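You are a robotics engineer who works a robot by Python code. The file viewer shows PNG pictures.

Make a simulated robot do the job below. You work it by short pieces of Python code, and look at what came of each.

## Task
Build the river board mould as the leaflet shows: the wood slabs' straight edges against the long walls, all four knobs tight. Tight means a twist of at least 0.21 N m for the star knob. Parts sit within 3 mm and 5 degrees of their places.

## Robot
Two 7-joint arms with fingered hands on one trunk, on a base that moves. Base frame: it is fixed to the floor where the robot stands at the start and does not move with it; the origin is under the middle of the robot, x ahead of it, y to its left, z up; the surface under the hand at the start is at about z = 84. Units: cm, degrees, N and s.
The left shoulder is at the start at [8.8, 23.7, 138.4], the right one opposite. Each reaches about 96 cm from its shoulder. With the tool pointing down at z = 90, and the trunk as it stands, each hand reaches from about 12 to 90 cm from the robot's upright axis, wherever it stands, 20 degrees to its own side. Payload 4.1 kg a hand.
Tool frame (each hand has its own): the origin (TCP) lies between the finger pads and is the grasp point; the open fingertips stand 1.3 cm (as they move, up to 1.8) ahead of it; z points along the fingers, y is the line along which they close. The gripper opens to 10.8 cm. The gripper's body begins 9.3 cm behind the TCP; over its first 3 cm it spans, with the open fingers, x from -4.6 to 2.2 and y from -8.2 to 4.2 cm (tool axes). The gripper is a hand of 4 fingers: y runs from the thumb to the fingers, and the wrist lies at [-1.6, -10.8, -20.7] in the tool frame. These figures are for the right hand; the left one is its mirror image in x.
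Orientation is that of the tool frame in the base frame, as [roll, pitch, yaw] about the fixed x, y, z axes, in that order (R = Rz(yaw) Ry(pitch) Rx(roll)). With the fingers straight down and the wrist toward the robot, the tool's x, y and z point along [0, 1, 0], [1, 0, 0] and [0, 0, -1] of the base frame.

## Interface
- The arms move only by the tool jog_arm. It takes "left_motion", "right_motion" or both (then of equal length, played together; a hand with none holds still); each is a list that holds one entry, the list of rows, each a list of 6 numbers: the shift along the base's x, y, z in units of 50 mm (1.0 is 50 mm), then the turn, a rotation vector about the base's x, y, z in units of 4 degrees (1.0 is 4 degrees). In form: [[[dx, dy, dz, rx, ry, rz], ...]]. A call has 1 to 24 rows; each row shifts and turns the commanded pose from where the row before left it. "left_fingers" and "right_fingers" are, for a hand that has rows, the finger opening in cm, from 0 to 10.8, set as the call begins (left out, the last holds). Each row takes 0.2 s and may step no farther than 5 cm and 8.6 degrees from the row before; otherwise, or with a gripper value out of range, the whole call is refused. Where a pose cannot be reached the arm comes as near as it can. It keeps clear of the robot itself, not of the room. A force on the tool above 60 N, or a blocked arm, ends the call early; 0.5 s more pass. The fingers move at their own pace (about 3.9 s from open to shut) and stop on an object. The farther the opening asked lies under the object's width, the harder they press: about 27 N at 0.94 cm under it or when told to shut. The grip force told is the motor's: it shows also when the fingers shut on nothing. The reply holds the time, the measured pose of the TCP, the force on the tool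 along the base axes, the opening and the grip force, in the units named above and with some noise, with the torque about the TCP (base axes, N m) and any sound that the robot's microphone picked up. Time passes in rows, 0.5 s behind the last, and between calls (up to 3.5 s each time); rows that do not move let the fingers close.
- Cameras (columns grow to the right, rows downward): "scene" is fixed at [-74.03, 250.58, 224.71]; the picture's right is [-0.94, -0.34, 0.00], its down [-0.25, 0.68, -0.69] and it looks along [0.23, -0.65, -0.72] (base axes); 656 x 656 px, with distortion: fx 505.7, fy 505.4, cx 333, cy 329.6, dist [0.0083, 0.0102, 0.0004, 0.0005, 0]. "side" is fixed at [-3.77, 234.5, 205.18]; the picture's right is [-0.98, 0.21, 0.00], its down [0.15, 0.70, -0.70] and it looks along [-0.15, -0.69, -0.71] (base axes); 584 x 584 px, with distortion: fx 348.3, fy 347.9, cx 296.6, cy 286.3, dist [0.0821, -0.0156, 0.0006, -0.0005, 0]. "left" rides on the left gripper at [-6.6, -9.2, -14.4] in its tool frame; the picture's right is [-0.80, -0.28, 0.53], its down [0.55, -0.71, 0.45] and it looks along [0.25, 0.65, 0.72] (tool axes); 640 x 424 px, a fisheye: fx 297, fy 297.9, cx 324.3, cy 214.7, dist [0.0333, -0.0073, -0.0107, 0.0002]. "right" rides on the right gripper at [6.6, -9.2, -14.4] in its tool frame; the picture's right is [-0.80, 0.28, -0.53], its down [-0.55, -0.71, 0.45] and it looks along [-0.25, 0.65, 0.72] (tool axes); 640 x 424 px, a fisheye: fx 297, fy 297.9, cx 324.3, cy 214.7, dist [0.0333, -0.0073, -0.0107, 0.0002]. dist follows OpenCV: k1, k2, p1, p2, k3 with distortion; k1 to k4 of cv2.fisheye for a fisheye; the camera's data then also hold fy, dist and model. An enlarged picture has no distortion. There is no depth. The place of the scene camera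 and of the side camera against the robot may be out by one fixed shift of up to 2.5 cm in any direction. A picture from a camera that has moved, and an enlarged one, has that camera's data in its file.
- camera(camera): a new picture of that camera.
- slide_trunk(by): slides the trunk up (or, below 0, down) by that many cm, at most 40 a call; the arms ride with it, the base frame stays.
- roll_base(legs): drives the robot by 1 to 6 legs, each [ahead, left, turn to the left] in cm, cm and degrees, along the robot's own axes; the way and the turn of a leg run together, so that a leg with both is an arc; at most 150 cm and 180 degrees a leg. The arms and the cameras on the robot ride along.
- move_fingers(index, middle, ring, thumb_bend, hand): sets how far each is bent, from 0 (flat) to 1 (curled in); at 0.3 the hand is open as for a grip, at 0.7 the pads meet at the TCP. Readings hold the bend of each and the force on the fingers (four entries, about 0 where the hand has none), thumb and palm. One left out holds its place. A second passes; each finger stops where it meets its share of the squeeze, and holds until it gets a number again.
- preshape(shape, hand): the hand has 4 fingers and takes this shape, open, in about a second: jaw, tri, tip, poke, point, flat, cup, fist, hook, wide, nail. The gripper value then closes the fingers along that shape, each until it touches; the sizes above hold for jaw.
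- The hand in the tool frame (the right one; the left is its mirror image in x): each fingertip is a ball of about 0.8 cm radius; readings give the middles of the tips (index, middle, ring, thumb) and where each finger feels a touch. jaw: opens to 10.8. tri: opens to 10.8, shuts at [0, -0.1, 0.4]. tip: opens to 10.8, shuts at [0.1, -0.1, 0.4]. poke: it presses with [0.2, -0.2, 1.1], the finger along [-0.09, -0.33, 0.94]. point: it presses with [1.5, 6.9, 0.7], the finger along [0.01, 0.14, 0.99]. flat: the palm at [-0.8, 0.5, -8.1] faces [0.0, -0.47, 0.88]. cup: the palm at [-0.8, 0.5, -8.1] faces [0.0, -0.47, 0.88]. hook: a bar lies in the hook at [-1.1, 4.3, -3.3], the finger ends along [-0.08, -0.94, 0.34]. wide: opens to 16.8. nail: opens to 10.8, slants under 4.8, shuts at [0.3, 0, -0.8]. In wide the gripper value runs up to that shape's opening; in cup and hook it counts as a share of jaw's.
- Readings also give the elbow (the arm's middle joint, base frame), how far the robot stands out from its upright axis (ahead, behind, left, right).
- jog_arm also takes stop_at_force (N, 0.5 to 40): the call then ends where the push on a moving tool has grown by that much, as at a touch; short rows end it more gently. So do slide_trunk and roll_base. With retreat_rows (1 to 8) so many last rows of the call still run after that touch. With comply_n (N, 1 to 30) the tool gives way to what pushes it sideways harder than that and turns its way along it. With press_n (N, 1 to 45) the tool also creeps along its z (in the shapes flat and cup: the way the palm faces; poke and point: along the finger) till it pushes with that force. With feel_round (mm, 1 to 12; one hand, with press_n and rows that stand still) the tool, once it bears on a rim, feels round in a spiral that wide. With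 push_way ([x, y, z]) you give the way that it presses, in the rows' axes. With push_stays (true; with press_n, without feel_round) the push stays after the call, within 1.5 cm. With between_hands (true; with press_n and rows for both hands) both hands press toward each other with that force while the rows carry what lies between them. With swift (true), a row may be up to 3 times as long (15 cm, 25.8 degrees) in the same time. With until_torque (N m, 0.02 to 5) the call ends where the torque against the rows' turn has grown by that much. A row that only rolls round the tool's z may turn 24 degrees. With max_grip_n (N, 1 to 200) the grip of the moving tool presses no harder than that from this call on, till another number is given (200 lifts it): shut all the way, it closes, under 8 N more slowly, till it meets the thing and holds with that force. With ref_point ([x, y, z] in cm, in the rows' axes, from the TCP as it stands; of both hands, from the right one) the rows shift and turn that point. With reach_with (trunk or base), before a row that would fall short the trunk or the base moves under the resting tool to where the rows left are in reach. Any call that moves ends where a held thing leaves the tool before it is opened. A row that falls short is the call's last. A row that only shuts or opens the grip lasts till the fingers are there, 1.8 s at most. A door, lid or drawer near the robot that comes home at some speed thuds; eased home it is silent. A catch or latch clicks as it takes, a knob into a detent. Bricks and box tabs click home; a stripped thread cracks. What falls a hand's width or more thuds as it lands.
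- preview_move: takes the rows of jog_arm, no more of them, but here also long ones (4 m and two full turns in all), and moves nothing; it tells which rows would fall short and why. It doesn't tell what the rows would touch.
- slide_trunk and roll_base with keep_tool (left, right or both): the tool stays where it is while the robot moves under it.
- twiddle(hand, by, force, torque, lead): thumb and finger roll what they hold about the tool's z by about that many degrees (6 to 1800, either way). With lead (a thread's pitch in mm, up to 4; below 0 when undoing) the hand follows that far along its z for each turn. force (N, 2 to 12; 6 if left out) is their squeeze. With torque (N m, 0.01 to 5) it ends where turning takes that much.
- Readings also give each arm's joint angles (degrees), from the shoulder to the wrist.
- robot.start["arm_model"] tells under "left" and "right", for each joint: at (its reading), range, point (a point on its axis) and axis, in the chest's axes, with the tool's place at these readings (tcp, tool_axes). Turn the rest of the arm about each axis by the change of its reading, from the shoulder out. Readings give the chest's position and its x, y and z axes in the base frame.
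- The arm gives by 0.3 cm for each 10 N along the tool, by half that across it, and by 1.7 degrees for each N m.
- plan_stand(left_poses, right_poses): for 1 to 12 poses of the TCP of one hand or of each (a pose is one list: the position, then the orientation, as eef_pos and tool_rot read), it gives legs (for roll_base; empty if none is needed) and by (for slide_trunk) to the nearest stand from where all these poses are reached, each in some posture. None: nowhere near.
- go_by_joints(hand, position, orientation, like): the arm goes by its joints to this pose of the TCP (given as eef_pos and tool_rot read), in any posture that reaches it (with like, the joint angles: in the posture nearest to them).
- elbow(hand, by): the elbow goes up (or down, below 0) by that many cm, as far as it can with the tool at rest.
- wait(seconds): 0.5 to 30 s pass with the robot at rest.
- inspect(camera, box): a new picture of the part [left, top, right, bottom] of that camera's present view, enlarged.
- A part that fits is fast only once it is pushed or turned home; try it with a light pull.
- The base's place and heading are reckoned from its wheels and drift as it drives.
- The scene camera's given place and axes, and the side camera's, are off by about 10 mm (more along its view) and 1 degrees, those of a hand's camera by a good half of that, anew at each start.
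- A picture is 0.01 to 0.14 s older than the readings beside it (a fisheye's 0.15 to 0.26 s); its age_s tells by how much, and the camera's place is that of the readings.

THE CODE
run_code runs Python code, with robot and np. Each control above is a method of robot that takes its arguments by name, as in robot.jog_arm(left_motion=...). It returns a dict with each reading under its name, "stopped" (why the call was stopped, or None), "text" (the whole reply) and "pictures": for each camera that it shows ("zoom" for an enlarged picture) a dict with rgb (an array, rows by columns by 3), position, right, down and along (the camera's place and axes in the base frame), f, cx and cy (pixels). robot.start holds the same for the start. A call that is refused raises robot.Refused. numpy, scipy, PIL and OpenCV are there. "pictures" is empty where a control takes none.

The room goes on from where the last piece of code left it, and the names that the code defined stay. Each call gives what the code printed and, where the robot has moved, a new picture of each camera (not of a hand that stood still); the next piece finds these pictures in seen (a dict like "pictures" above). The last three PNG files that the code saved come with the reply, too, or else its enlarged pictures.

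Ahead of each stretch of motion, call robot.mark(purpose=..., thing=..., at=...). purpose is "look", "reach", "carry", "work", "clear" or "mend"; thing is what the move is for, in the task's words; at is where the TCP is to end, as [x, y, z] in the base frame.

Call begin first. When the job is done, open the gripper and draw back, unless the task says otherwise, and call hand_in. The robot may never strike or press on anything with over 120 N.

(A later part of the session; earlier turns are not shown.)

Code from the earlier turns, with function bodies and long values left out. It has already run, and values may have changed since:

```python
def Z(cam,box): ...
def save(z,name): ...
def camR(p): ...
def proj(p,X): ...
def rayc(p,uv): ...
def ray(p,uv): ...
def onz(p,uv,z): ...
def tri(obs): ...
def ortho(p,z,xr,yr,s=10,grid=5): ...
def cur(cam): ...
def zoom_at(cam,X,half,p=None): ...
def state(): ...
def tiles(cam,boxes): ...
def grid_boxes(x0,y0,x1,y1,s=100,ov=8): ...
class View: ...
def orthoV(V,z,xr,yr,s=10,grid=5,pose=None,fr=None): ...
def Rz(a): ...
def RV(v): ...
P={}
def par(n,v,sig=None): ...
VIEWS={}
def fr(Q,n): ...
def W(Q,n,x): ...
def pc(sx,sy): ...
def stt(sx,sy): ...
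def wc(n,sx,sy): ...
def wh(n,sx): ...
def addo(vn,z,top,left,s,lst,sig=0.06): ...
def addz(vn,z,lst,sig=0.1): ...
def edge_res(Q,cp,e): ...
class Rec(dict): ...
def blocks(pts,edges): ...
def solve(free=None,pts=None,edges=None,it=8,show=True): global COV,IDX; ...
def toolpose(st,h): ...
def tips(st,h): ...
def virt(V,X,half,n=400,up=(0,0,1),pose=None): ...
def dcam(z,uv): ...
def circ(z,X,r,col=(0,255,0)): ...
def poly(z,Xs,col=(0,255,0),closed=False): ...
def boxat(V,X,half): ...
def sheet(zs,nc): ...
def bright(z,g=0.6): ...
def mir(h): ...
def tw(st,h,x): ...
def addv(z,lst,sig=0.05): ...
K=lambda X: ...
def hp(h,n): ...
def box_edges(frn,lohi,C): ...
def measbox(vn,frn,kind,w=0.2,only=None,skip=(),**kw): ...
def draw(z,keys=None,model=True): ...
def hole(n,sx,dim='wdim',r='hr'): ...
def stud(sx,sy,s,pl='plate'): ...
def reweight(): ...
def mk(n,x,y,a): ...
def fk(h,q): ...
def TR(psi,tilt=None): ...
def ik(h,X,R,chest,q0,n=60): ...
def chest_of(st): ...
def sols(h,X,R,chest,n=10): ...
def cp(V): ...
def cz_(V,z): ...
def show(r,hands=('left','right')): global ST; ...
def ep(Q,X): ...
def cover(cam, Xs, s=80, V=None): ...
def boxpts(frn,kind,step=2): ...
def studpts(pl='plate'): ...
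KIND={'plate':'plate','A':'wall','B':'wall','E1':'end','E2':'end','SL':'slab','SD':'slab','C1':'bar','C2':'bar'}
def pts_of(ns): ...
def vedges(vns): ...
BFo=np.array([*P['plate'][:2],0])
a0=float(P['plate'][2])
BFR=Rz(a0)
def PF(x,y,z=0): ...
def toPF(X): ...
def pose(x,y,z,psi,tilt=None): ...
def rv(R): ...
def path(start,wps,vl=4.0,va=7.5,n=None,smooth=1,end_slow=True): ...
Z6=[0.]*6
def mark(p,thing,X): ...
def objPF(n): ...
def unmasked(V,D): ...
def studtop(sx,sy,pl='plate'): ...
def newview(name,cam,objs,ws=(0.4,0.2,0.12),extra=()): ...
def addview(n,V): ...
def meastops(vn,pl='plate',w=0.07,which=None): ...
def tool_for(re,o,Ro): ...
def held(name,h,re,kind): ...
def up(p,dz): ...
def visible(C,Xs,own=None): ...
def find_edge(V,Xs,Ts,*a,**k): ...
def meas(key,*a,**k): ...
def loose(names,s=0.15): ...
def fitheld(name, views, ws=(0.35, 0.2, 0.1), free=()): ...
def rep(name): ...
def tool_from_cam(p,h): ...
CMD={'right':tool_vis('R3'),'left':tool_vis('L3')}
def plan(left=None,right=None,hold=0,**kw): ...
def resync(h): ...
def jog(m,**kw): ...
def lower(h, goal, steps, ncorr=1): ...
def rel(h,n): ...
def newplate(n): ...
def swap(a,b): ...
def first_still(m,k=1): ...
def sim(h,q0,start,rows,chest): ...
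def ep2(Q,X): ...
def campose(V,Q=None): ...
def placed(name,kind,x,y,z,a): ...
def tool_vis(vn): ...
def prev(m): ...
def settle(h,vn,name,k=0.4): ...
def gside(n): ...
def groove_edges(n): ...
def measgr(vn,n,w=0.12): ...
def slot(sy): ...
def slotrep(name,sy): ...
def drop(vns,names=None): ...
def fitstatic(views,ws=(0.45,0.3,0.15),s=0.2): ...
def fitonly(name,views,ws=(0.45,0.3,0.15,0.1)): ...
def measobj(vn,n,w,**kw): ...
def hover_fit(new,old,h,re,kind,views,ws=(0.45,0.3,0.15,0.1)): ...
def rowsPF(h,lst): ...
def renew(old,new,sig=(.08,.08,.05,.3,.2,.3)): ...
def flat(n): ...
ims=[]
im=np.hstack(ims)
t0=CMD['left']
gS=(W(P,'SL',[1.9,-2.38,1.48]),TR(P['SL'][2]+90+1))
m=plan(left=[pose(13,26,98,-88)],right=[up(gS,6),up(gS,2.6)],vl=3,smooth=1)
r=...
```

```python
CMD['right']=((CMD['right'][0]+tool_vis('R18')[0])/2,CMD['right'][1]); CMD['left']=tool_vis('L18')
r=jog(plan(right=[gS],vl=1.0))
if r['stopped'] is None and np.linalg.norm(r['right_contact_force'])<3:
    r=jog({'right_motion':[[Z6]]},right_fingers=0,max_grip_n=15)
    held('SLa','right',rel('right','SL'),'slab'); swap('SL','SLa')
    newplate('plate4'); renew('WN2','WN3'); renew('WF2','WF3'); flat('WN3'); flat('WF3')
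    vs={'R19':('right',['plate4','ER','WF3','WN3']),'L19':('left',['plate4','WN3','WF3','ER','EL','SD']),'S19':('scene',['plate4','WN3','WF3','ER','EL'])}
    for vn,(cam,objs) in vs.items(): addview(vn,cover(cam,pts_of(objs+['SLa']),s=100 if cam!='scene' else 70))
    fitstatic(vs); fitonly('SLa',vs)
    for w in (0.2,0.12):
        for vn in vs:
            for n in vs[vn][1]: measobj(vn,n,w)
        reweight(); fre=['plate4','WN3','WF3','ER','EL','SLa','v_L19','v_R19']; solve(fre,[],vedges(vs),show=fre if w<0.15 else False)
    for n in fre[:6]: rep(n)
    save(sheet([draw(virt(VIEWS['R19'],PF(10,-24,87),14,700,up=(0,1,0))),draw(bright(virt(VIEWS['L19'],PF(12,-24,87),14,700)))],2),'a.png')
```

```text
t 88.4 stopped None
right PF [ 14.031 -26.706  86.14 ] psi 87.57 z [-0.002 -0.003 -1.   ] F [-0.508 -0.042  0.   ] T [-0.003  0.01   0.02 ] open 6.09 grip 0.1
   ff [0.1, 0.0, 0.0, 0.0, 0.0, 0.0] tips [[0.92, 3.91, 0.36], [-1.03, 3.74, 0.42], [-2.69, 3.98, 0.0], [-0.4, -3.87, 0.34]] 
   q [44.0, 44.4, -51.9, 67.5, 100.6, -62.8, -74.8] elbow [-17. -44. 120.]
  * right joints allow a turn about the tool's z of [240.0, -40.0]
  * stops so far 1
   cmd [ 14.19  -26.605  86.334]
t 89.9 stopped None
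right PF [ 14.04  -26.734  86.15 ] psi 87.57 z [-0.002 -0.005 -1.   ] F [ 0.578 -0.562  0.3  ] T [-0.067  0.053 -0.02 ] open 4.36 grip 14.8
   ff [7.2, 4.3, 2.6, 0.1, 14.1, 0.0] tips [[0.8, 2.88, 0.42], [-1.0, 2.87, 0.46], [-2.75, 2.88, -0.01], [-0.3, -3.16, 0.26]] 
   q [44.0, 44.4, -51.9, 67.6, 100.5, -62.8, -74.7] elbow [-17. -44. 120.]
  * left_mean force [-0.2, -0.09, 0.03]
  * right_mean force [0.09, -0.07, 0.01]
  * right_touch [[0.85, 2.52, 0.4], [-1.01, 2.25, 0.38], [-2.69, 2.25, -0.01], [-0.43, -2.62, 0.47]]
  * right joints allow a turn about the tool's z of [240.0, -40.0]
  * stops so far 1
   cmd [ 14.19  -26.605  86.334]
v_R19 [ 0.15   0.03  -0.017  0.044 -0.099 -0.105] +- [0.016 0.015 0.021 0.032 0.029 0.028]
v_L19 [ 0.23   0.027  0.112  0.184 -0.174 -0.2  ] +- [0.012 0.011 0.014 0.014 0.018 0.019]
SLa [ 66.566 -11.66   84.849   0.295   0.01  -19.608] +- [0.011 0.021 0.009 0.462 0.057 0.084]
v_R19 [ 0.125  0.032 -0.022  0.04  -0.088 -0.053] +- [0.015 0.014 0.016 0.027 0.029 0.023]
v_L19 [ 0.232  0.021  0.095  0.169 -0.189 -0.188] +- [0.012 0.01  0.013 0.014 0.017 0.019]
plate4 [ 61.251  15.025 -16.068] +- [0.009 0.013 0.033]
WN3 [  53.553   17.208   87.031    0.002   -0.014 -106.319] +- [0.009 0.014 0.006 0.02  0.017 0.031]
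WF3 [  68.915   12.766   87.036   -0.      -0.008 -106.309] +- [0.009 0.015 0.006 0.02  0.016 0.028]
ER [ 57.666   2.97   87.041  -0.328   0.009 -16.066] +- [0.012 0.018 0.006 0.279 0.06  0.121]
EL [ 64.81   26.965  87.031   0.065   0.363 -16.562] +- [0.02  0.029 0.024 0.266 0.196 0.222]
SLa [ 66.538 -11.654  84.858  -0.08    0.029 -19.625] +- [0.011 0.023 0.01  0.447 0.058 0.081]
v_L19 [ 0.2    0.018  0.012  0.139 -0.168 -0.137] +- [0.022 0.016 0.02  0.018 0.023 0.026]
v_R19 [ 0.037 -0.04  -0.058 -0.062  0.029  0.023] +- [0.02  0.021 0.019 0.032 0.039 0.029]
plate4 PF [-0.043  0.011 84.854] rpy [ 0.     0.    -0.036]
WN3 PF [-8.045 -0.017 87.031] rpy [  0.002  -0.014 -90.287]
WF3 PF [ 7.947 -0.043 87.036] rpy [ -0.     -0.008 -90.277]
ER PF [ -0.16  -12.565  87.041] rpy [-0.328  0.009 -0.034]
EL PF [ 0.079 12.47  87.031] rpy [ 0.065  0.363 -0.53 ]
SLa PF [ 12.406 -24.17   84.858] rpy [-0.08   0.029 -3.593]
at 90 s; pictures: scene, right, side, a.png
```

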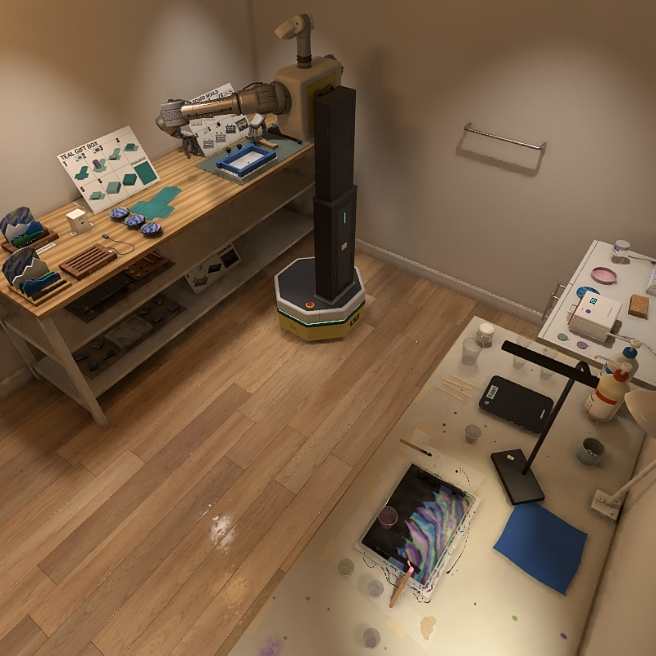

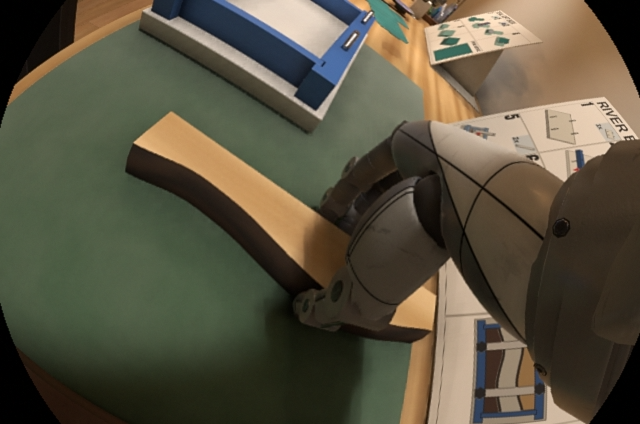

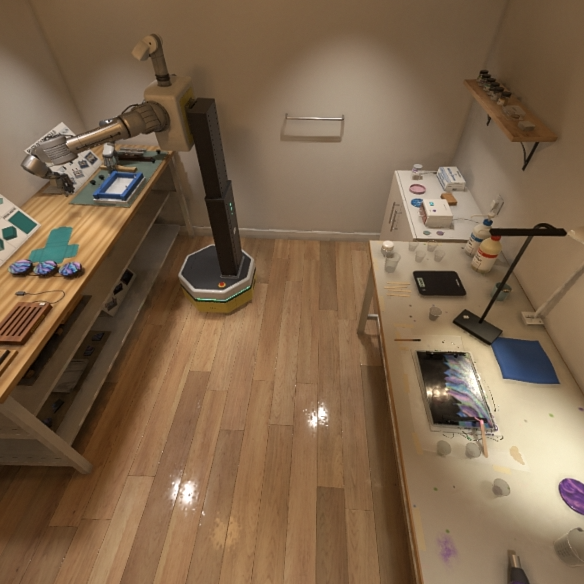

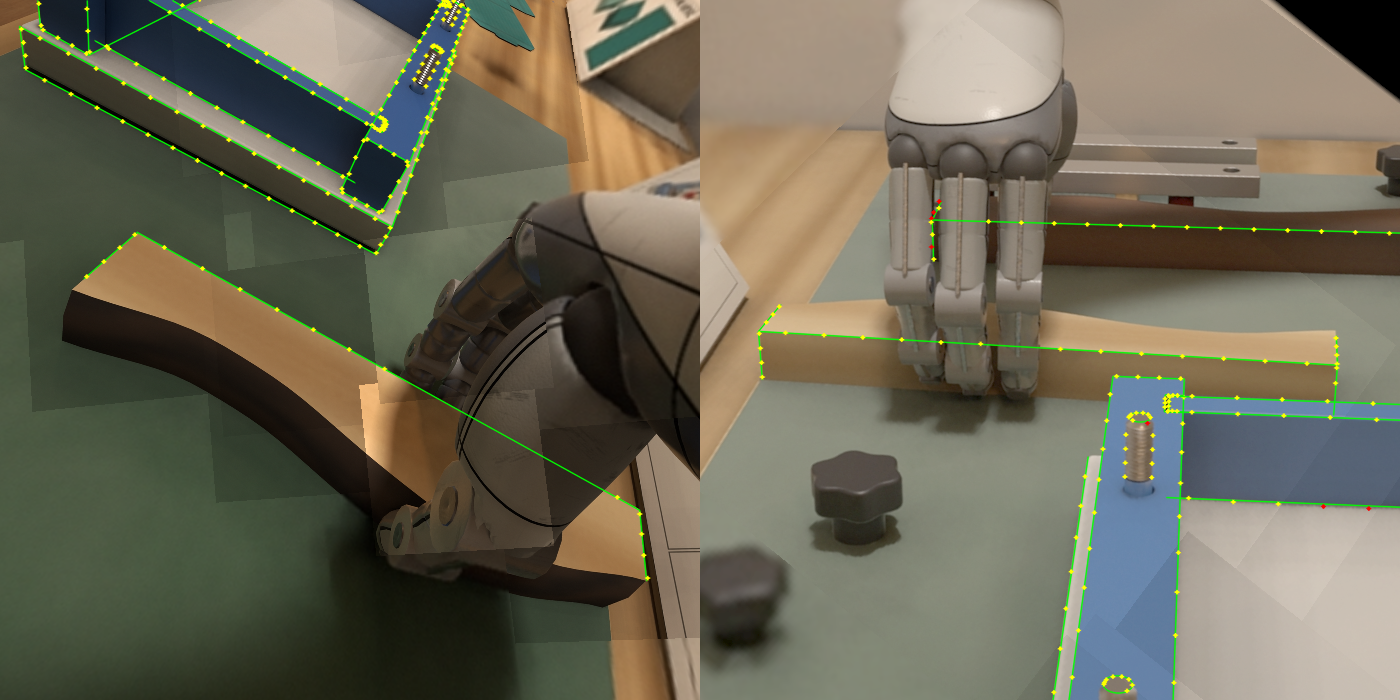

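```python
reS=settle('right','R19','SLa',0.5)
ZP=87.03
goal=tool_for(reS,PF(3.55,-0.05,ZP),Rz(a0-90.2)); t0=CMD['right']
m=plan(right=[up(t0,6),pose(13,-23,96.3,79),up(goal,7.6),up(goal,4.2)],vl=[2.2,3,3.5,1.4],va=7,smooth=1,hold=1)
def slabrep(n):
    rep(n); L=P['sdim'][0]
    for e in ('EL','ER'):
        o,R=fr(P,e); out=[]
        for yy in (0,-3.8):
            c=[(W(P,n,[s*L,yy,0])) for s in (1,-1)]; c=min(c,key=lambda X:np.linalg.norm(X-o)); l=(c-o)@R
            out.append('gap %.2f above rim %.2f'%(abs(l[1])-0.6,l[2]-3.16))
        print(e,out)
if prev(m):
    mark('carry','light wood slab',goal[0]); r=jog(m)
    vs={'R20':('right',['WN3','WF3','EL','ER']),'L20':('left',['WN3','WF3','EL','ER']),'S20':('scene',['WN3','WF3'])}
    hover_fit('SLb','SLa','right',reS,'slab',vs,ws=(0.6,0.4,0.2,0.1)); slabrep('SLb')
    save(sheet([draw(virt(VIEWS['R20'],PF(1,1,91),17,750,up=(1,0,0))),draw(bright(virt(VIEWS['L20'],PF(2,0,92),13,750)))],2),'a.png')
```

```text
vis-cmd [-0.158 -0.001 -0.098] [-0.194  0.163 -0.254]
right rows 21 q [ 25.  21. -60. 112.  -2. -90.  68.] elbow end [-26. -32. 105.] min y -49.1 min z 105 err 0.0
every row is in reach
t 95.3 stopped None
right PF [ 1.414 -1.916 92.4  ] psi 1.07 z [-0.002 -0.002 -1.   ] F [-0.194  0.673 -2.7  ] T [-0.028  0.023 -0.01 ] open 4.21 grip 15.1
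   ff [6.9, 4.7, 2.8, 0.0, 14.1, 0.0] tips [[0.89, 2.98, 0.37], [-0.84, 2.87, 0.5], [-2.75, 2.88, -0.01], [-0.3, -3.16, 0.26]] 
   q [25.0, 21.9, -60.6, 112.9, -2.2, -89.6, 68.7] elbow [-25. -33. 105.]
  * right_touch [[0.88, 2.27, 0.41], [-0.82, 2.28, 0.56], [-2.68, 2.35, -0.09], [-0.42, -2.6, 0.46]]
  * right joints allow a turn about the tool's z of [50.0, -270.0]
  * stops so far 1
   cmd [ 1.213 -1.816 92.606]
v_R20 [-0.167  0.018  0.043 -0.127  0.08  -0.015] +- [0.025 0.016 0.008 0.041 0.059 0.027]
v_L20 [ 0.129  0.122 -0.001  0.195 -0.186 -0.117] +- [0.019 0.014 0.017 0.021 0.031 0.022]
SLb [  64.874   13.92    91.039    0.509   -0.637 -105.404] +- [0.012 0.013 0.011 0.358 0.048 0.049]
v_R20 [-0.163  0.02   0.043 -0.128  0.072 -0.008] +- [0.024 0.016 0.007 0.041 0.057 0.026]
v_L20 [ 0.132  0.12  -0.004  0.193 -0.192 -0.116] +- [0.018 0.013 0.017 0.021 0.031 0.022]
SLb PF [ 3.744 -0.05  91.039] rpy [  0.509  -0.637 -89.372]
EL ['gap 0.14 above rim 0.74', 'gap 0.22 above rim 0.68']
ER ['gap 0.15 above rim 0.97', 'gap 0.11 above rim 0.94']
at 95 s; pictures: scene, right, side, a.png
```

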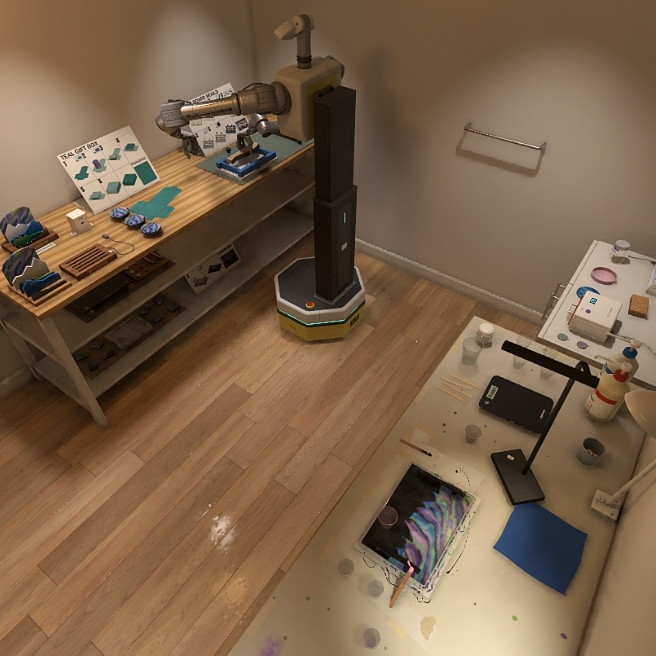

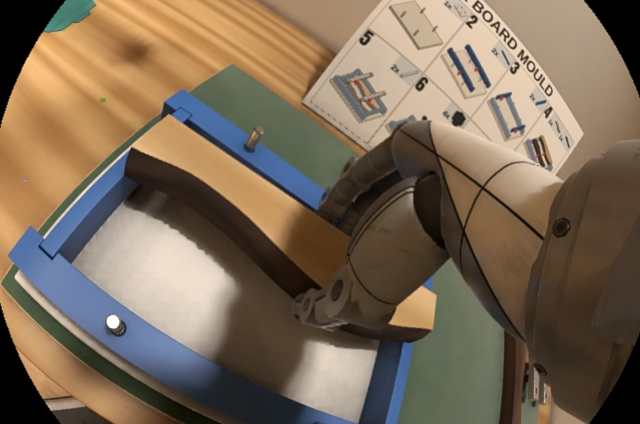

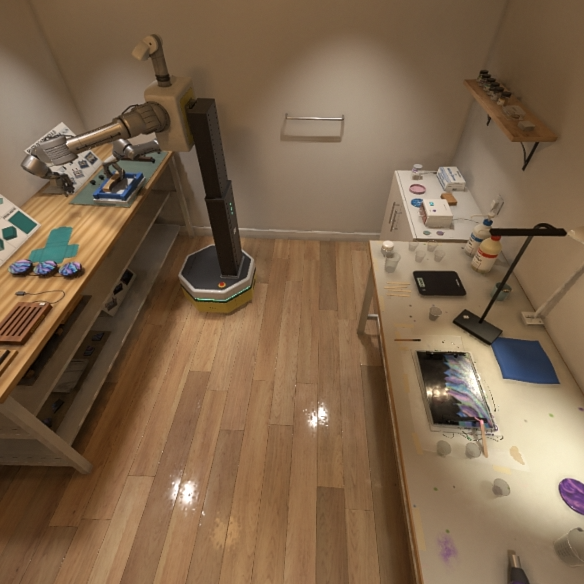

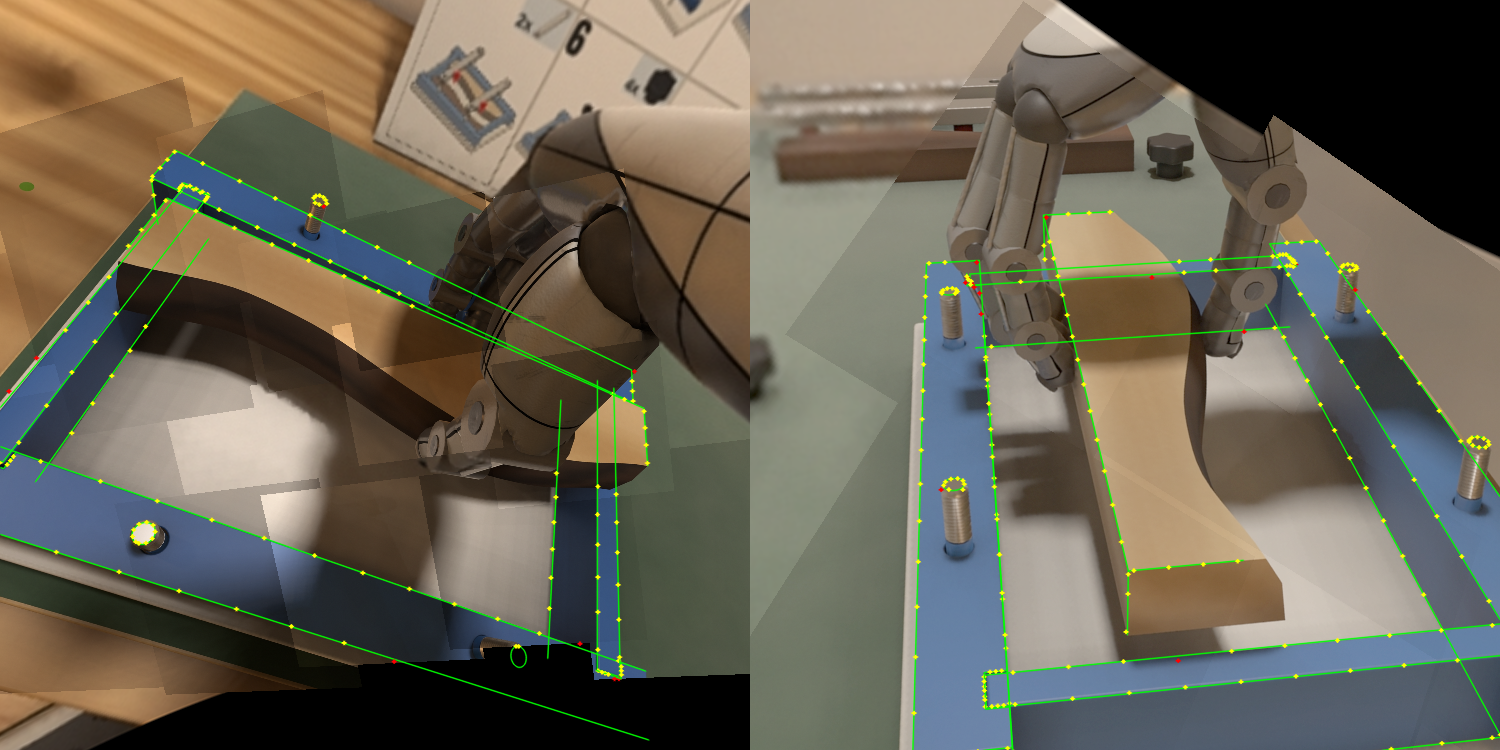

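```python
z=virt(VIEWS['L20'],PF(2,0,92),13,750); t,R=tool_vis('R20')
def on_tool_x(z,uv,t,R,x):
    d=ray(z,uv)@R; c=(z['position']-t)@R; return c+d*(x-c[0])/d[0]
for nm,uv,x in (('DIP',(291,341),1.75),('DIPback',(271,343),1.7),('PIP',(266,272),1.8),('PIPback',(243,274),1.8),('thumbIP',(504,291),0.7),('thumbIPback',(527,290),0.7),('nail',(492,349),-0.3)):
    q=on_tool_x(z,uv,t,R,x); print(nm,q,toPF(t+R@q))
reS=settle('right','R20','SLb',0.2)
goal=tool_for(reS,PF(3.6,-0.05,ZP),Rz(a0-90.1))
m=lower('right',goal,[0.25,0.25,0.25,0.25,0.3]+[0.5]*4+[0.4,0.22,0.12],2)
r=jog(m,stop_at_force=5)
```

```text
DIP [ 1.75   3.432 -1.071] [ 4.857 -0.032 93.535]
DIPback [ 1.7    4.105 -1.027] [ 5.531 -0.068 93.491]
PIP [ 1.8    4.154 -3.702] [ 5.58   0.033 96.166]
PIPback [ 1.8    4.9   -3.688] [ 6.326  0.049 96.151]
thumbIP [ 0.7   -4.2   -1.836] [-2.75  -1.244 94.308]
thumbIPback [ 0.7   -5.035 -1.809] [-3.585 -1.261 94.282]
nail [-0.3   -4.167  1.016] [-2.699 -2.243 91.456]
vis-cmd [ 0.249 -0.039 -0.138] [-0.123 -0.067  0.294]
corr [-0.154  0.014 -4.009] [ 0.61   0.498 -0.672] sum steps 4.04
t 98.2 stopped None
right PF [ 1.28  -1.955 88.64 ] psi 0.78 z [-0.009  0.005 -1.   ] F [-0.415  1.441 -0.8  ] T [-0.029 -0.008  0.02 ] open 4.22 grip 15.0
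   ff [6.7, 5.9, 2.6, 0.0, 14.1, 0.1] tips [[0.8, 2.85, 0.42], [-0.92, 2.89, 0.42], [-2.68, 2.8, 0.05], [-0.3, -3.16, 0.26]] 
   q [23.0, 21.8, -62.2, 108.0, -4.2, -84.0, 70.5] elbow [-27. -33. 105.]
  * right_touch [[0.79, 2.4, 0.36], [-0.99, 2.32, 0.48], [-2.76, 2.36, 0.02], [-0.34, -2.57, 0.37]]
  * right joints allow a turn about the tool's z of [60.0, -270.0]
  * stops so far 1
   cmd [ 1.308 -1.841 88.428]
at 98 s; pictures: scene, right, side
```

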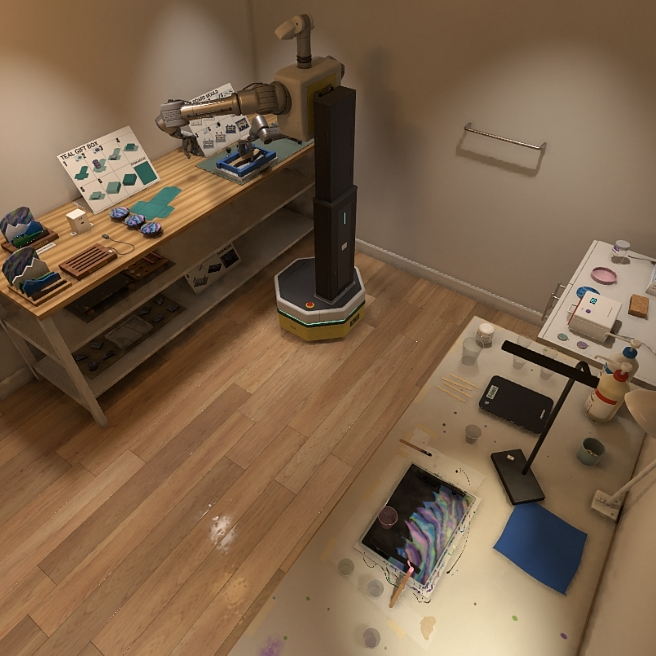

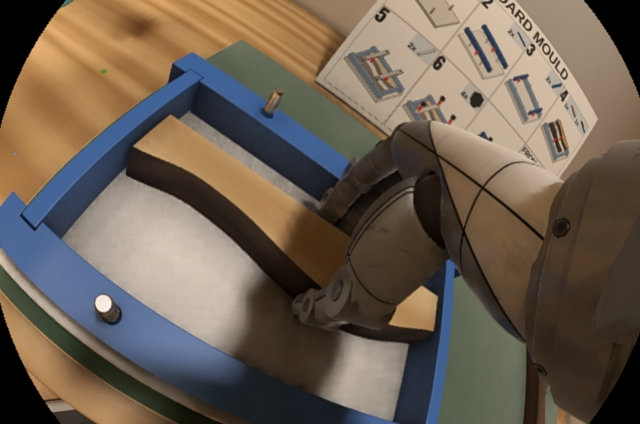

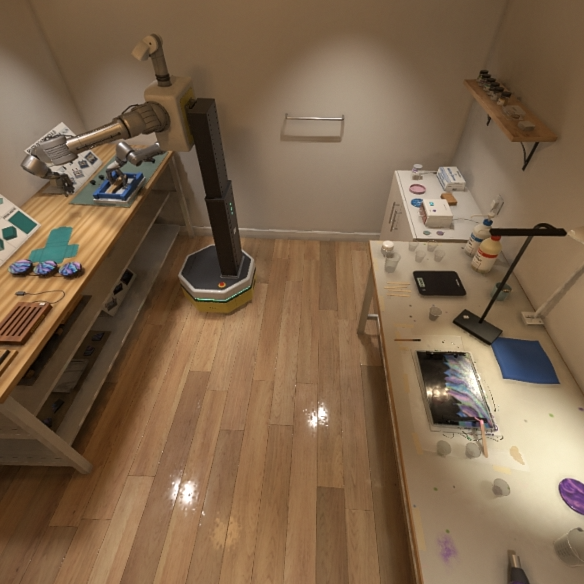

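```python
def about(p,piv_tool,rotPF,shiftPF,n):
    t,R=p; c=t+R@np.array(piv_tool); out=[]
    for k in range(1,n+1):
        Rk=RV(BFR@np.array(rotPF,float)*k/n); out.append((c+BFR@np.array(shiftPF,float)*k/n+Rk@(t-c),Rk@R))
    return out
resync('right'); print(toPF(CMD['right'][0]))
w=about(CMD['right'],[-0.37,-3.67,0.3],[0,-23,0],[0,1.3,0.4],5)
m=first_still(plan(right=w,vl=2,va=5.8,smooth=1))
if prev(m):
    mark('work','light wood slab',w[-1][0]+BFR@[3.7,0,0]); r=jog(m,right_fingers=5.7)
    print([toPF(x) for x in tips(r,'right')])
    V=View('left',[]); V.add([boxat(V,PF(2,0,91),9)]); save(bright(virt(V,PF(2,0,91),9,600)),'a.png')
```

```text
[ 1.251 -1.986 88.609]
right rows 6 q [ 18.  22. -70. 105. -35. -75.  82.] elbow end [-30. -33. 103.] min y -33.2 min z 103 err 0.0
every row is in reach
t 100.8 stopped None
right PF [ 0.764 -0.667 90.37 ] psi 0.33 z [ 0.379  0.013 -0.925] F [ 1.485 -0.821  0.   ] T [0.004 0.022 0.   ] open 5.75 grip 0.0
   ff [0.0, 0.1, 0.1, 0.1, 0.0, 0.0] tips [[0.8, 3.61, 0.4], [-1.08, 3.76, 0.42], [-2.8, 3.61, -0.02], [-0.44, -3.53, 0.22]] 
   q [17.7, 22.2, -69.6, 105.6, -34.8, -76.0, 82.5] elbow [-31. -33. 103.]
  * right joints allow a turn about the tool's z of [60.0, -230.0]
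  * stops so far 1
   cmd [ 0.853 -0.686 90.42 ]
[array([ 4.248,  0.155, 91.378]), array([ 4.412, -1.724, 91.397]), array([ 4.122, -3.45 , 91.729]), array([-2.414, -1.12 , 88.822])]
at 101 s; pictures: scene, right, side, a.png
```

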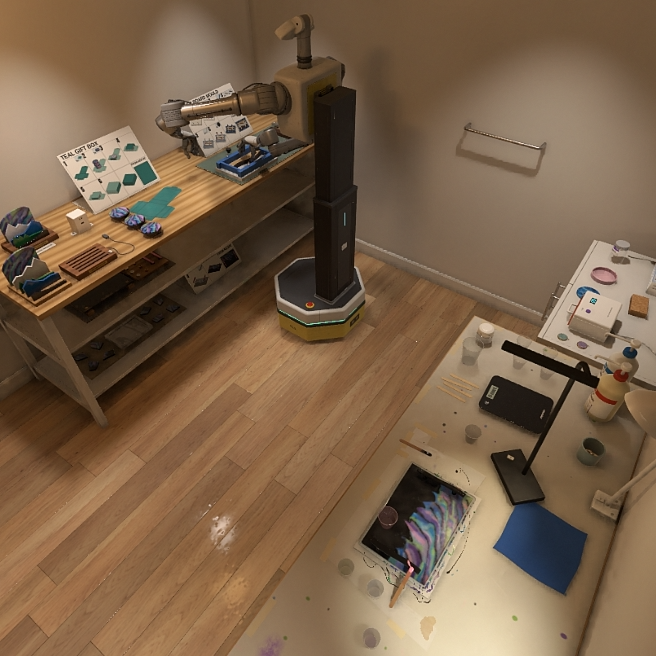

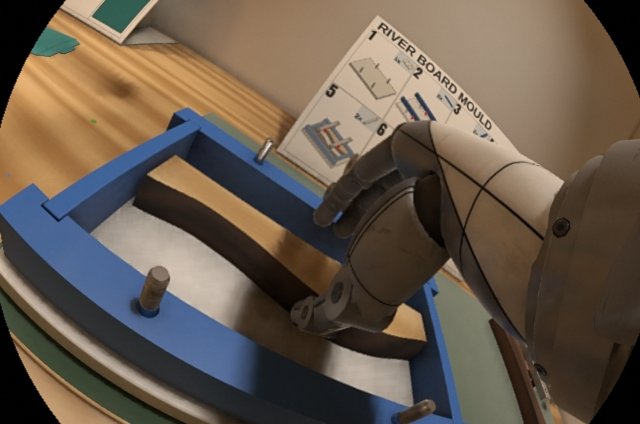

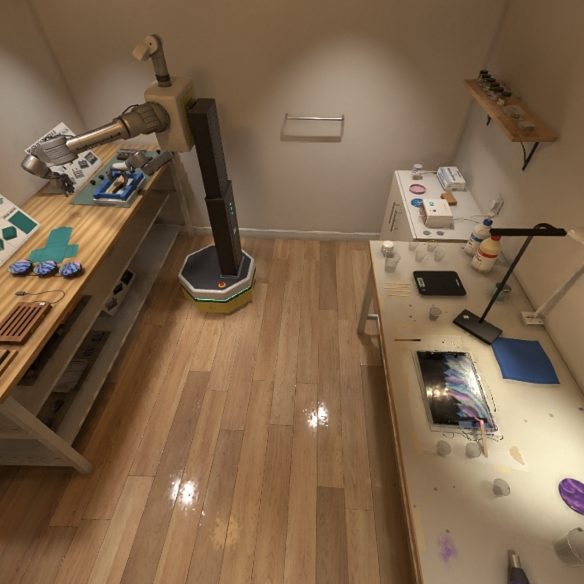

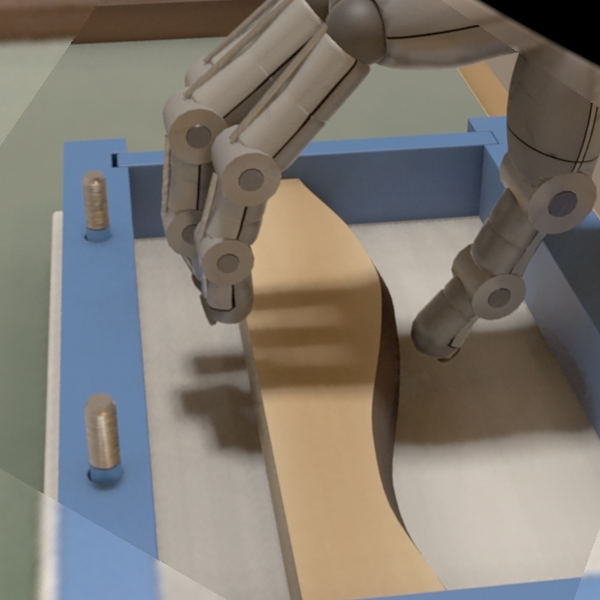

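```python
m=rowsPF('right',[(0.45,0,-0.15)]+[(0.5,0,0)]*5+[(0.3,0,0),(0.2,0,0)]+[(0.12,0,0)]*7)
r=jog(m,stop_at_force=4)
print([toPF(x) for x in tips(r,'right')])
par('SLc',list(PF(6.72,-0.05,ZP))+[0,0,a0-90.25],[.5,.3,.05,.3,.2,2]); KIND['SLc']='slab'; swap('SLb','SLc')
vs={'R21':('right',['WN3','WF3','EL','ER']),'L21':('left',['WN3','WF3','EL','ER'])}
for vn,(cam,objs) in vs.items(): addview(vn,cover(cam,pts_of(objs+['SLc']),s=100))
fitstatic(vs); fitonly('SLc',vs,(0.25,0.15,0.1)); slabrep('SLc')
FP=(BFo,BFR)
save(np.hstack([orthoV(VIEWS[v],ZP+2.2,(-11,11),(-16,16),25,grid=0,pose=campose(VIEWS[v]),fr=FP) for v in ('L21','R21')]),'a.png')
```

```text
t 104.1 stopped None
right PF [ 5.006 -0.582 90.33 ] psi 0.17 z [ 0.378  0.011 -0.926] F [-1.252  1.096 -0.5  ] T [-0.018  0.026 -0.03 ] open 5.79 grip 0.0
   ff [0.0, 0.1, 0.1, 0.1, 1.9, 0.0] tips [[0.8, 3.61, 0.4], [-1.08, 3.76, 0.42], [-2.8, 3.61, -0.02], [-0.47, -3.83, 0.34]] 
   q [21.4, 21.6, -67.4, 101.0, -30.9, -72.9, 82.5] elbow [-28. -33. 104.]
  * right_touch [None, None, None, [-0.46, -3.36, 0.94]]
  * right joints allow a turn about the tool's z of [60.0, -250.0]
  * stops so far 1
   cmd [ 5.143 -0.686 90.27 ]
[array([ 8.495,  0.229, 91.331]), array([ 8.652, -1.65 , 91.352]), array([ 8.357, -3.375, 91.688]), array([ 1.591, -1.057, 88.564])]
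v_R21 [-0.053  0.065 -0.127 -0.075 -0.068 -0.06 ] +- [0.02  0.012 0.007 0.039 0.051 0.027]
v_L21 [ 0.096  0.127  0.032  0.204 -0.131 -0.082] +- [0.019 0.014 0.02  0.023 0.032 0.024]
SLc [  67.749   12.893   87.033   -0.007   -0.008 -106.156] +- [0.04  0.019 0.022 0.275 0.172 0.303]
v_R21 [-0.053  0.065 -0.127 -0.075 -0.068 -0.06 ] +- [0.02  0.012 0.007 0.039 0.051 0.027]
v_L21 [ 0.096  0.127  0.032  0.205 -0.131 -0.082] +- [0.019 0.014 0.02  0.023 0.032 0.024]
SLc PF [ 6.791 -0.243 87.033] rpy [ -0.007  -0.008 -90.124]
EL ['gap 0.31 above rim -3.12', 'gap 0.33 above rim -3.14']
ER ['gap -0.02 above rim -3.16', 'gap -0.01 above rim -3.16']
at 104 s; pictures: scene, right, side, a.png
```

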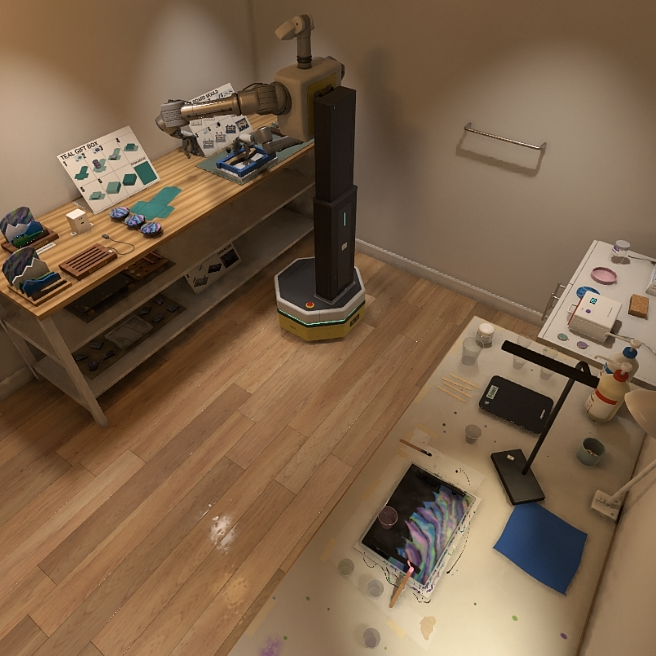

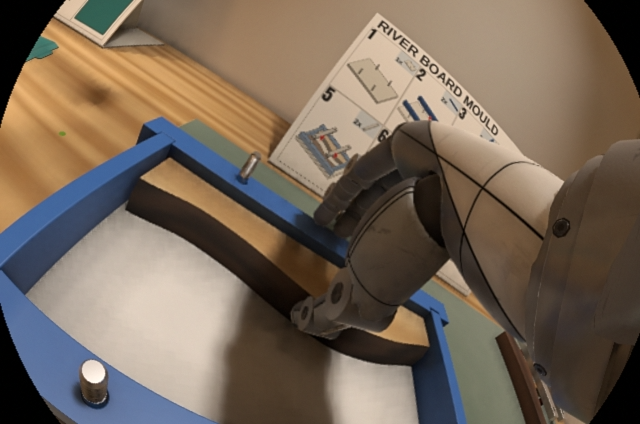

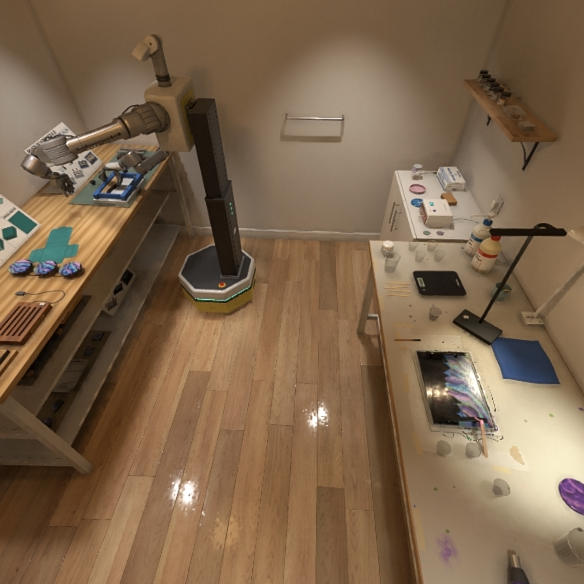

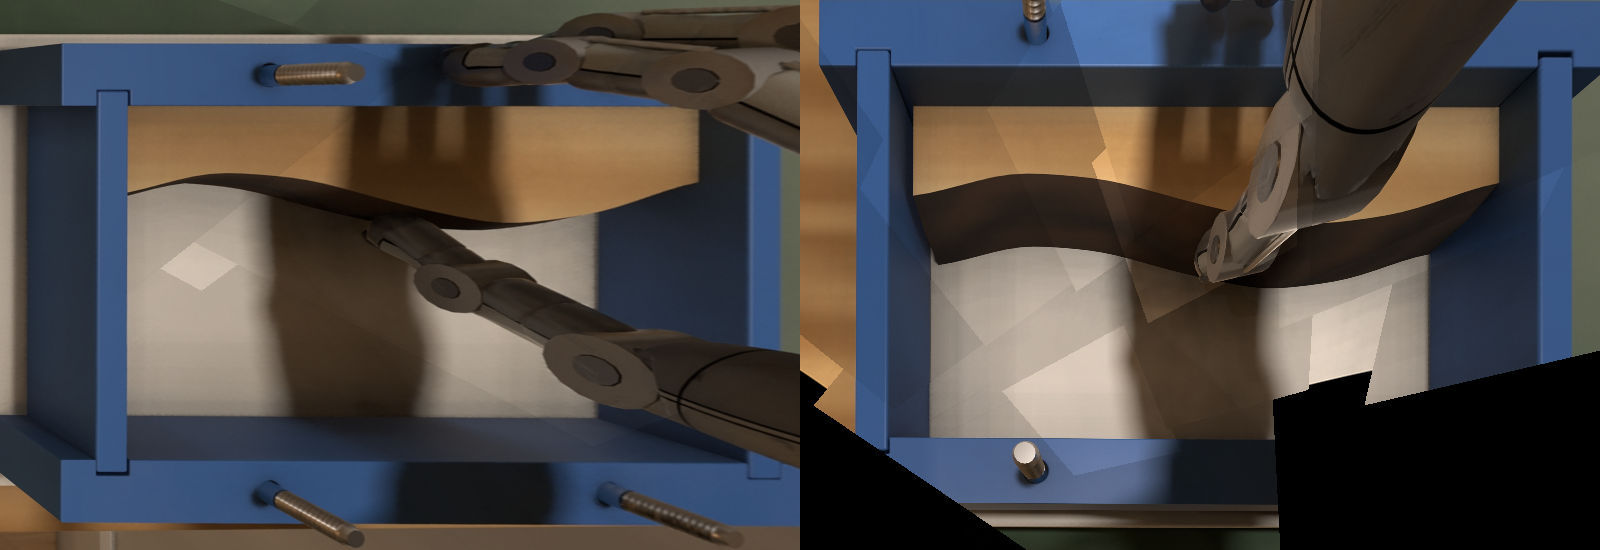

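```python
CMD['right']=(tool_vis('R21')[0],CMD['right'][1])
tgt=pose(4.55-3.68,-1.0,ZP+2.2+0.75+0.42+0.2,0)
m=plan(right=[up(tgt,0.35),tgt],vl=[1.2,0.4],va=5.8,smooth=1)
if prev(m):
    mark('work','light wood slab',tgt[0]); r=jog(m)
    if r['stopped'] is None:
        r=jog(rowsPF('right',[(0,0,0)]*3+[(0.03,0.14,0)]*4),press_n=4)
        par('SLd',P['SLc'].copy(),[.5,.3,.05,.3,.2,2]); KIND['SLd']='slab'; swap('SLc','SLd'); P['SLd'][:3]+=BFR@[0,0.17,0]
        vs={'R22':('right',['WN3','WF3','EL','ER']),'L22':('left',['WN3','WF3','EL','ER'])}
        for vn,(cam,objs) in vs.items(): addview(vn,cover(cam,pts_of(objs+['SLd']),s=100))
        fitstatic(vs); fitonly('SLd',vs,(0.25,0.15,0.1)); slabrep('SLd')
        save(255*(np.hstack([orthoV(VIEWS[v],ZP+2.2,(-11,11),(-16,16),25,grid=0,pose=campose(VIEWS[v]),fr=FP) for v in ('L22','R22')])/255)**0.7,'a.png')
```

```text
right rows 6 q [ 24.  20. -62. 109.  -4. -88.  70.] elbow end [-26. -31. 104.] min y -32.5 min z 104 err 0.0
every row is in reach
t 105.6 stopped None
right PF [ 1.102 -0.975 90.62 ] psi -0.13 z [-0.003  0.003 -1.   ] F [-0.083  0.288  0.   ] T [ 0.    0.   -0.01] open 5.65 grip 0.0
   ff [0.1, 0.1, 0.0, 0.0, 0.0, 0.0] tips [[0.8, 3.61, 0.4], [-1.01, 3.61, 0.34], [-2.8, 3.61, -0.02], [-0.42, -3.63, 0.32]] 
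   q [23.7, 20.1, -61.7, 109.9, -4.6, -88.2, 70.2] elbow [-26. -31. 104.]
  * right joints allow a turn about the tool's z of [50.0, -270.0]
  * stops so far 1
   cmd [ 0.87 -1.   90.6 ]
t 107.5 stopped None
right PF [ 1.095 -0.551 90.29 ] psi -0.13 z [ 0.005  0.002 -1.   ] F [ 0.814 -1.743  4.2  ] T [-0.063 -0.143 -0.06 ] open 5.73 grip 0.0
   ff [0.3, 3.8, 0.0, 0.1, 0.0, 0.0] tips [[0.89, 3.78, 0.44], [-1.01, 3.61, 0.34], [-2.8, 3.61, -0.02], [-0.42, -3.63, 0.32]] 
   q [23.8, 19.3, -62.0, 108.8, -5.5, -87.9, 70.5] elbow [-26. -31. 104.]
  * right_touch [None, [-1.17, 3.5, 1.3], None, None]
  * right joints allow a turn about the tool's z of [50.0, -270.0]
  * stops so far 1
   cmd [ 0.99 -0.44 90.6 ]
   resync [ 1.144 -0.547 90.292]
v_R22 [-0.008 -0.013 -0.104 -0.056 -0.001  0.098] +- [0.018 0.013 0.006 0.036 0.041 0.023]
v_L22 [-0.036  0.166 -0.026  0.209 -0.004 -0.003] +- [0.02  0.016 0.02  0.026 0.034 0.025]
SLd [  67.718   12.946   87.041    0.003   -0.022 -106.166] +- [0.049 0.016 0.025 0.286 0.182 0.346]
v_R22 [-0.008 -0.014 -0.103 -0.056 -0.002  0.098] +- [0.018 0.013 0.006 0.036 0.041 0.023]
v_L22 [-0.036  0.166 -0.026  0.209 -0.004 -0.003] +- [0.02  0.016 0.02  0.026 0.034 0.025]
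SLd PF [ 6.746 -0.201 87.041] rpy [  0.003  -0.022 -90.134]
EL ['gap 0.26 above rim -3.11', 'gap 0.29 above rim -3.14']
ER ['gap 0.02 above rim -3.15', 'gap 0.03 above rim -3.15']
at 108 s; pictures: scene, right, side, a.png
```

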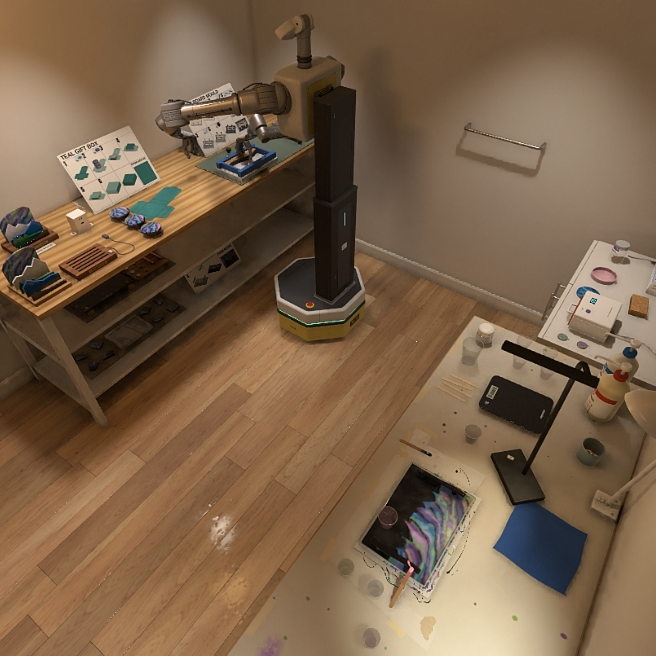

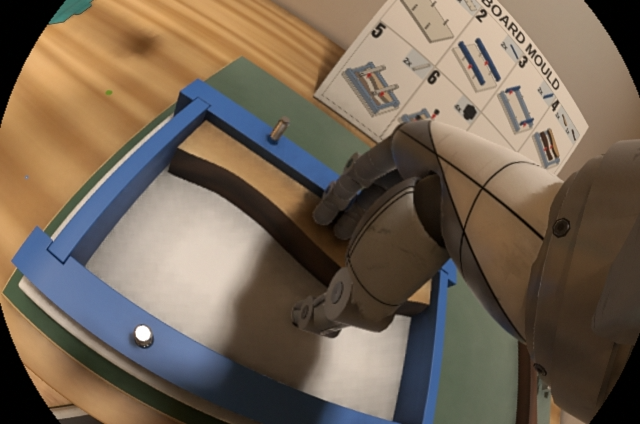

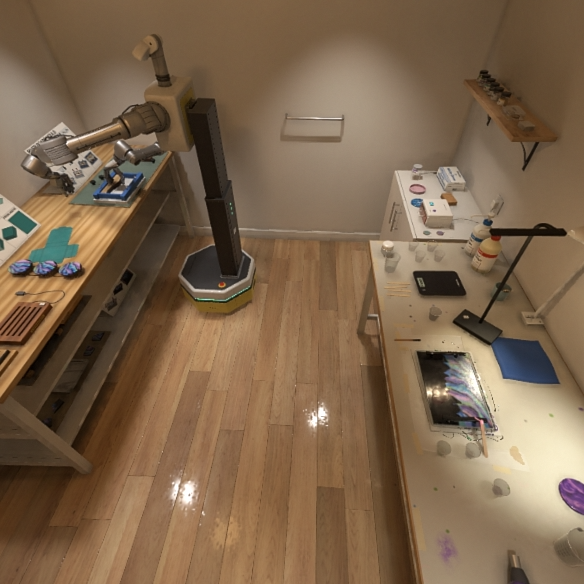

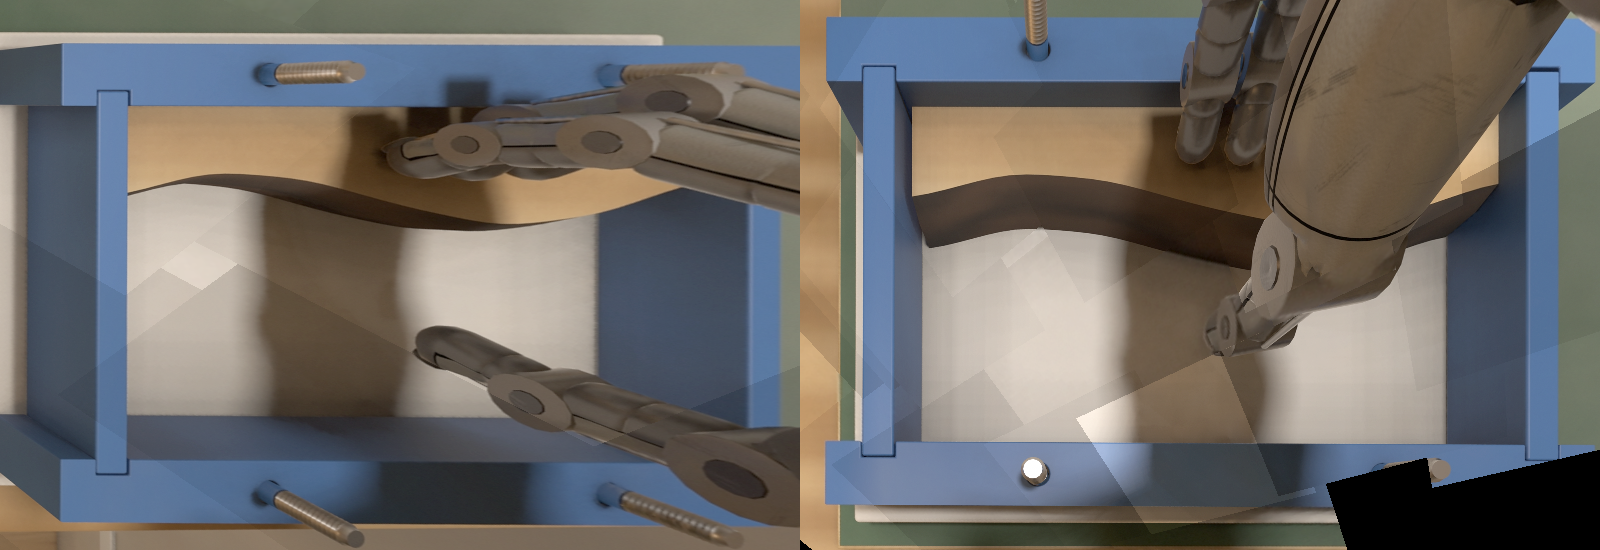

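```python
r=jog(rowsPF('right',[(0.04,0.1,0)]*3),press_n=4)
par('SLe',P['SLd'].copy(),[.5,.3,.05,.3,.2,2]); KIND['SLe']='slab'; swap('SLd','SLe'); P['SLe'][:3]+=BFR@[0,0.14,0]
vs={'R23':('right',['WN3','WF3','EL','ER'])}
for vn,(cam,objs) in vs.items(): addview(vn,cover(cam,pts_of(objs+['SLe']),s=100))
fitstatic(vs); fitonly('SLe',vs,(0.25,0.15,0.1)); slabrep('SLe')
save(255*(orthoV(VIEWS['R23'],ZP+2.2,(-11,11),(-16,16),30,grid=0,pose=campose(VIEWS['R23']),fr=FP)/255)**0.7,'a.png')
```

```text
t 108.4 stopped None
right PF [ 1.163 -0.209 90.29 ] psi -0.13 z [ 0.005 -0.    -1.   ] F [-1.137 -1.472  4.1  ] T [-0.094 -0.214 -0.1  ] open 5.67 grip 0.0
   ff [0.1, 4.8, 0.0, 0.1, 0.1, 0.0] tips [[0.87, 3.63, 0.46], [-1.01, 3.61, 0.34], [-2.8, 3.61, -0.02], [-0.42, -3.63, 0.32]] 
   q [24.1, 18.8, -62.1, 108.3, -5.5, -88.1, 70.5] elbow [-26. -30. 104.]
  * right_touch [None, [-1.17, 3.46, 1.32], None, None]
  * right joints allow a turn about the tool's z of [50.0, -270.0]
  * stops so far 1
   cmd [ 1.264 -0.247 90.292]
   resync [ 1.219 -0.242 90.363]
v_R23 [-0.061  0.096 -0.006  0.053  0.022  0.124] +- [0.02  0.014 0.006 0.038 0.045 0.023]
SLe [  67.73    12.942   87.036    0.      -0.007 -106.14 ] +- [0.049 0.016 0.025 0.286 0.181 0.345]
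v_R23 [-0.061  0.096 -0.006  0.053  0.023  0.124] +- [0.02  0.014 0.006 0.037 0.045 0.023]
SLe PF [ 6.759 -0.201 87.036] rpy [  0.     -0.007 -90.108]
EL ['gap 0.26 above rim -3.11', 'gap 0.29 above rim -3.14']
ER ['gap 0.02 above rim -3.16', 'gap 0.03 above rim -3.16']
at 108 s; pictures: scene, side, a.png
```

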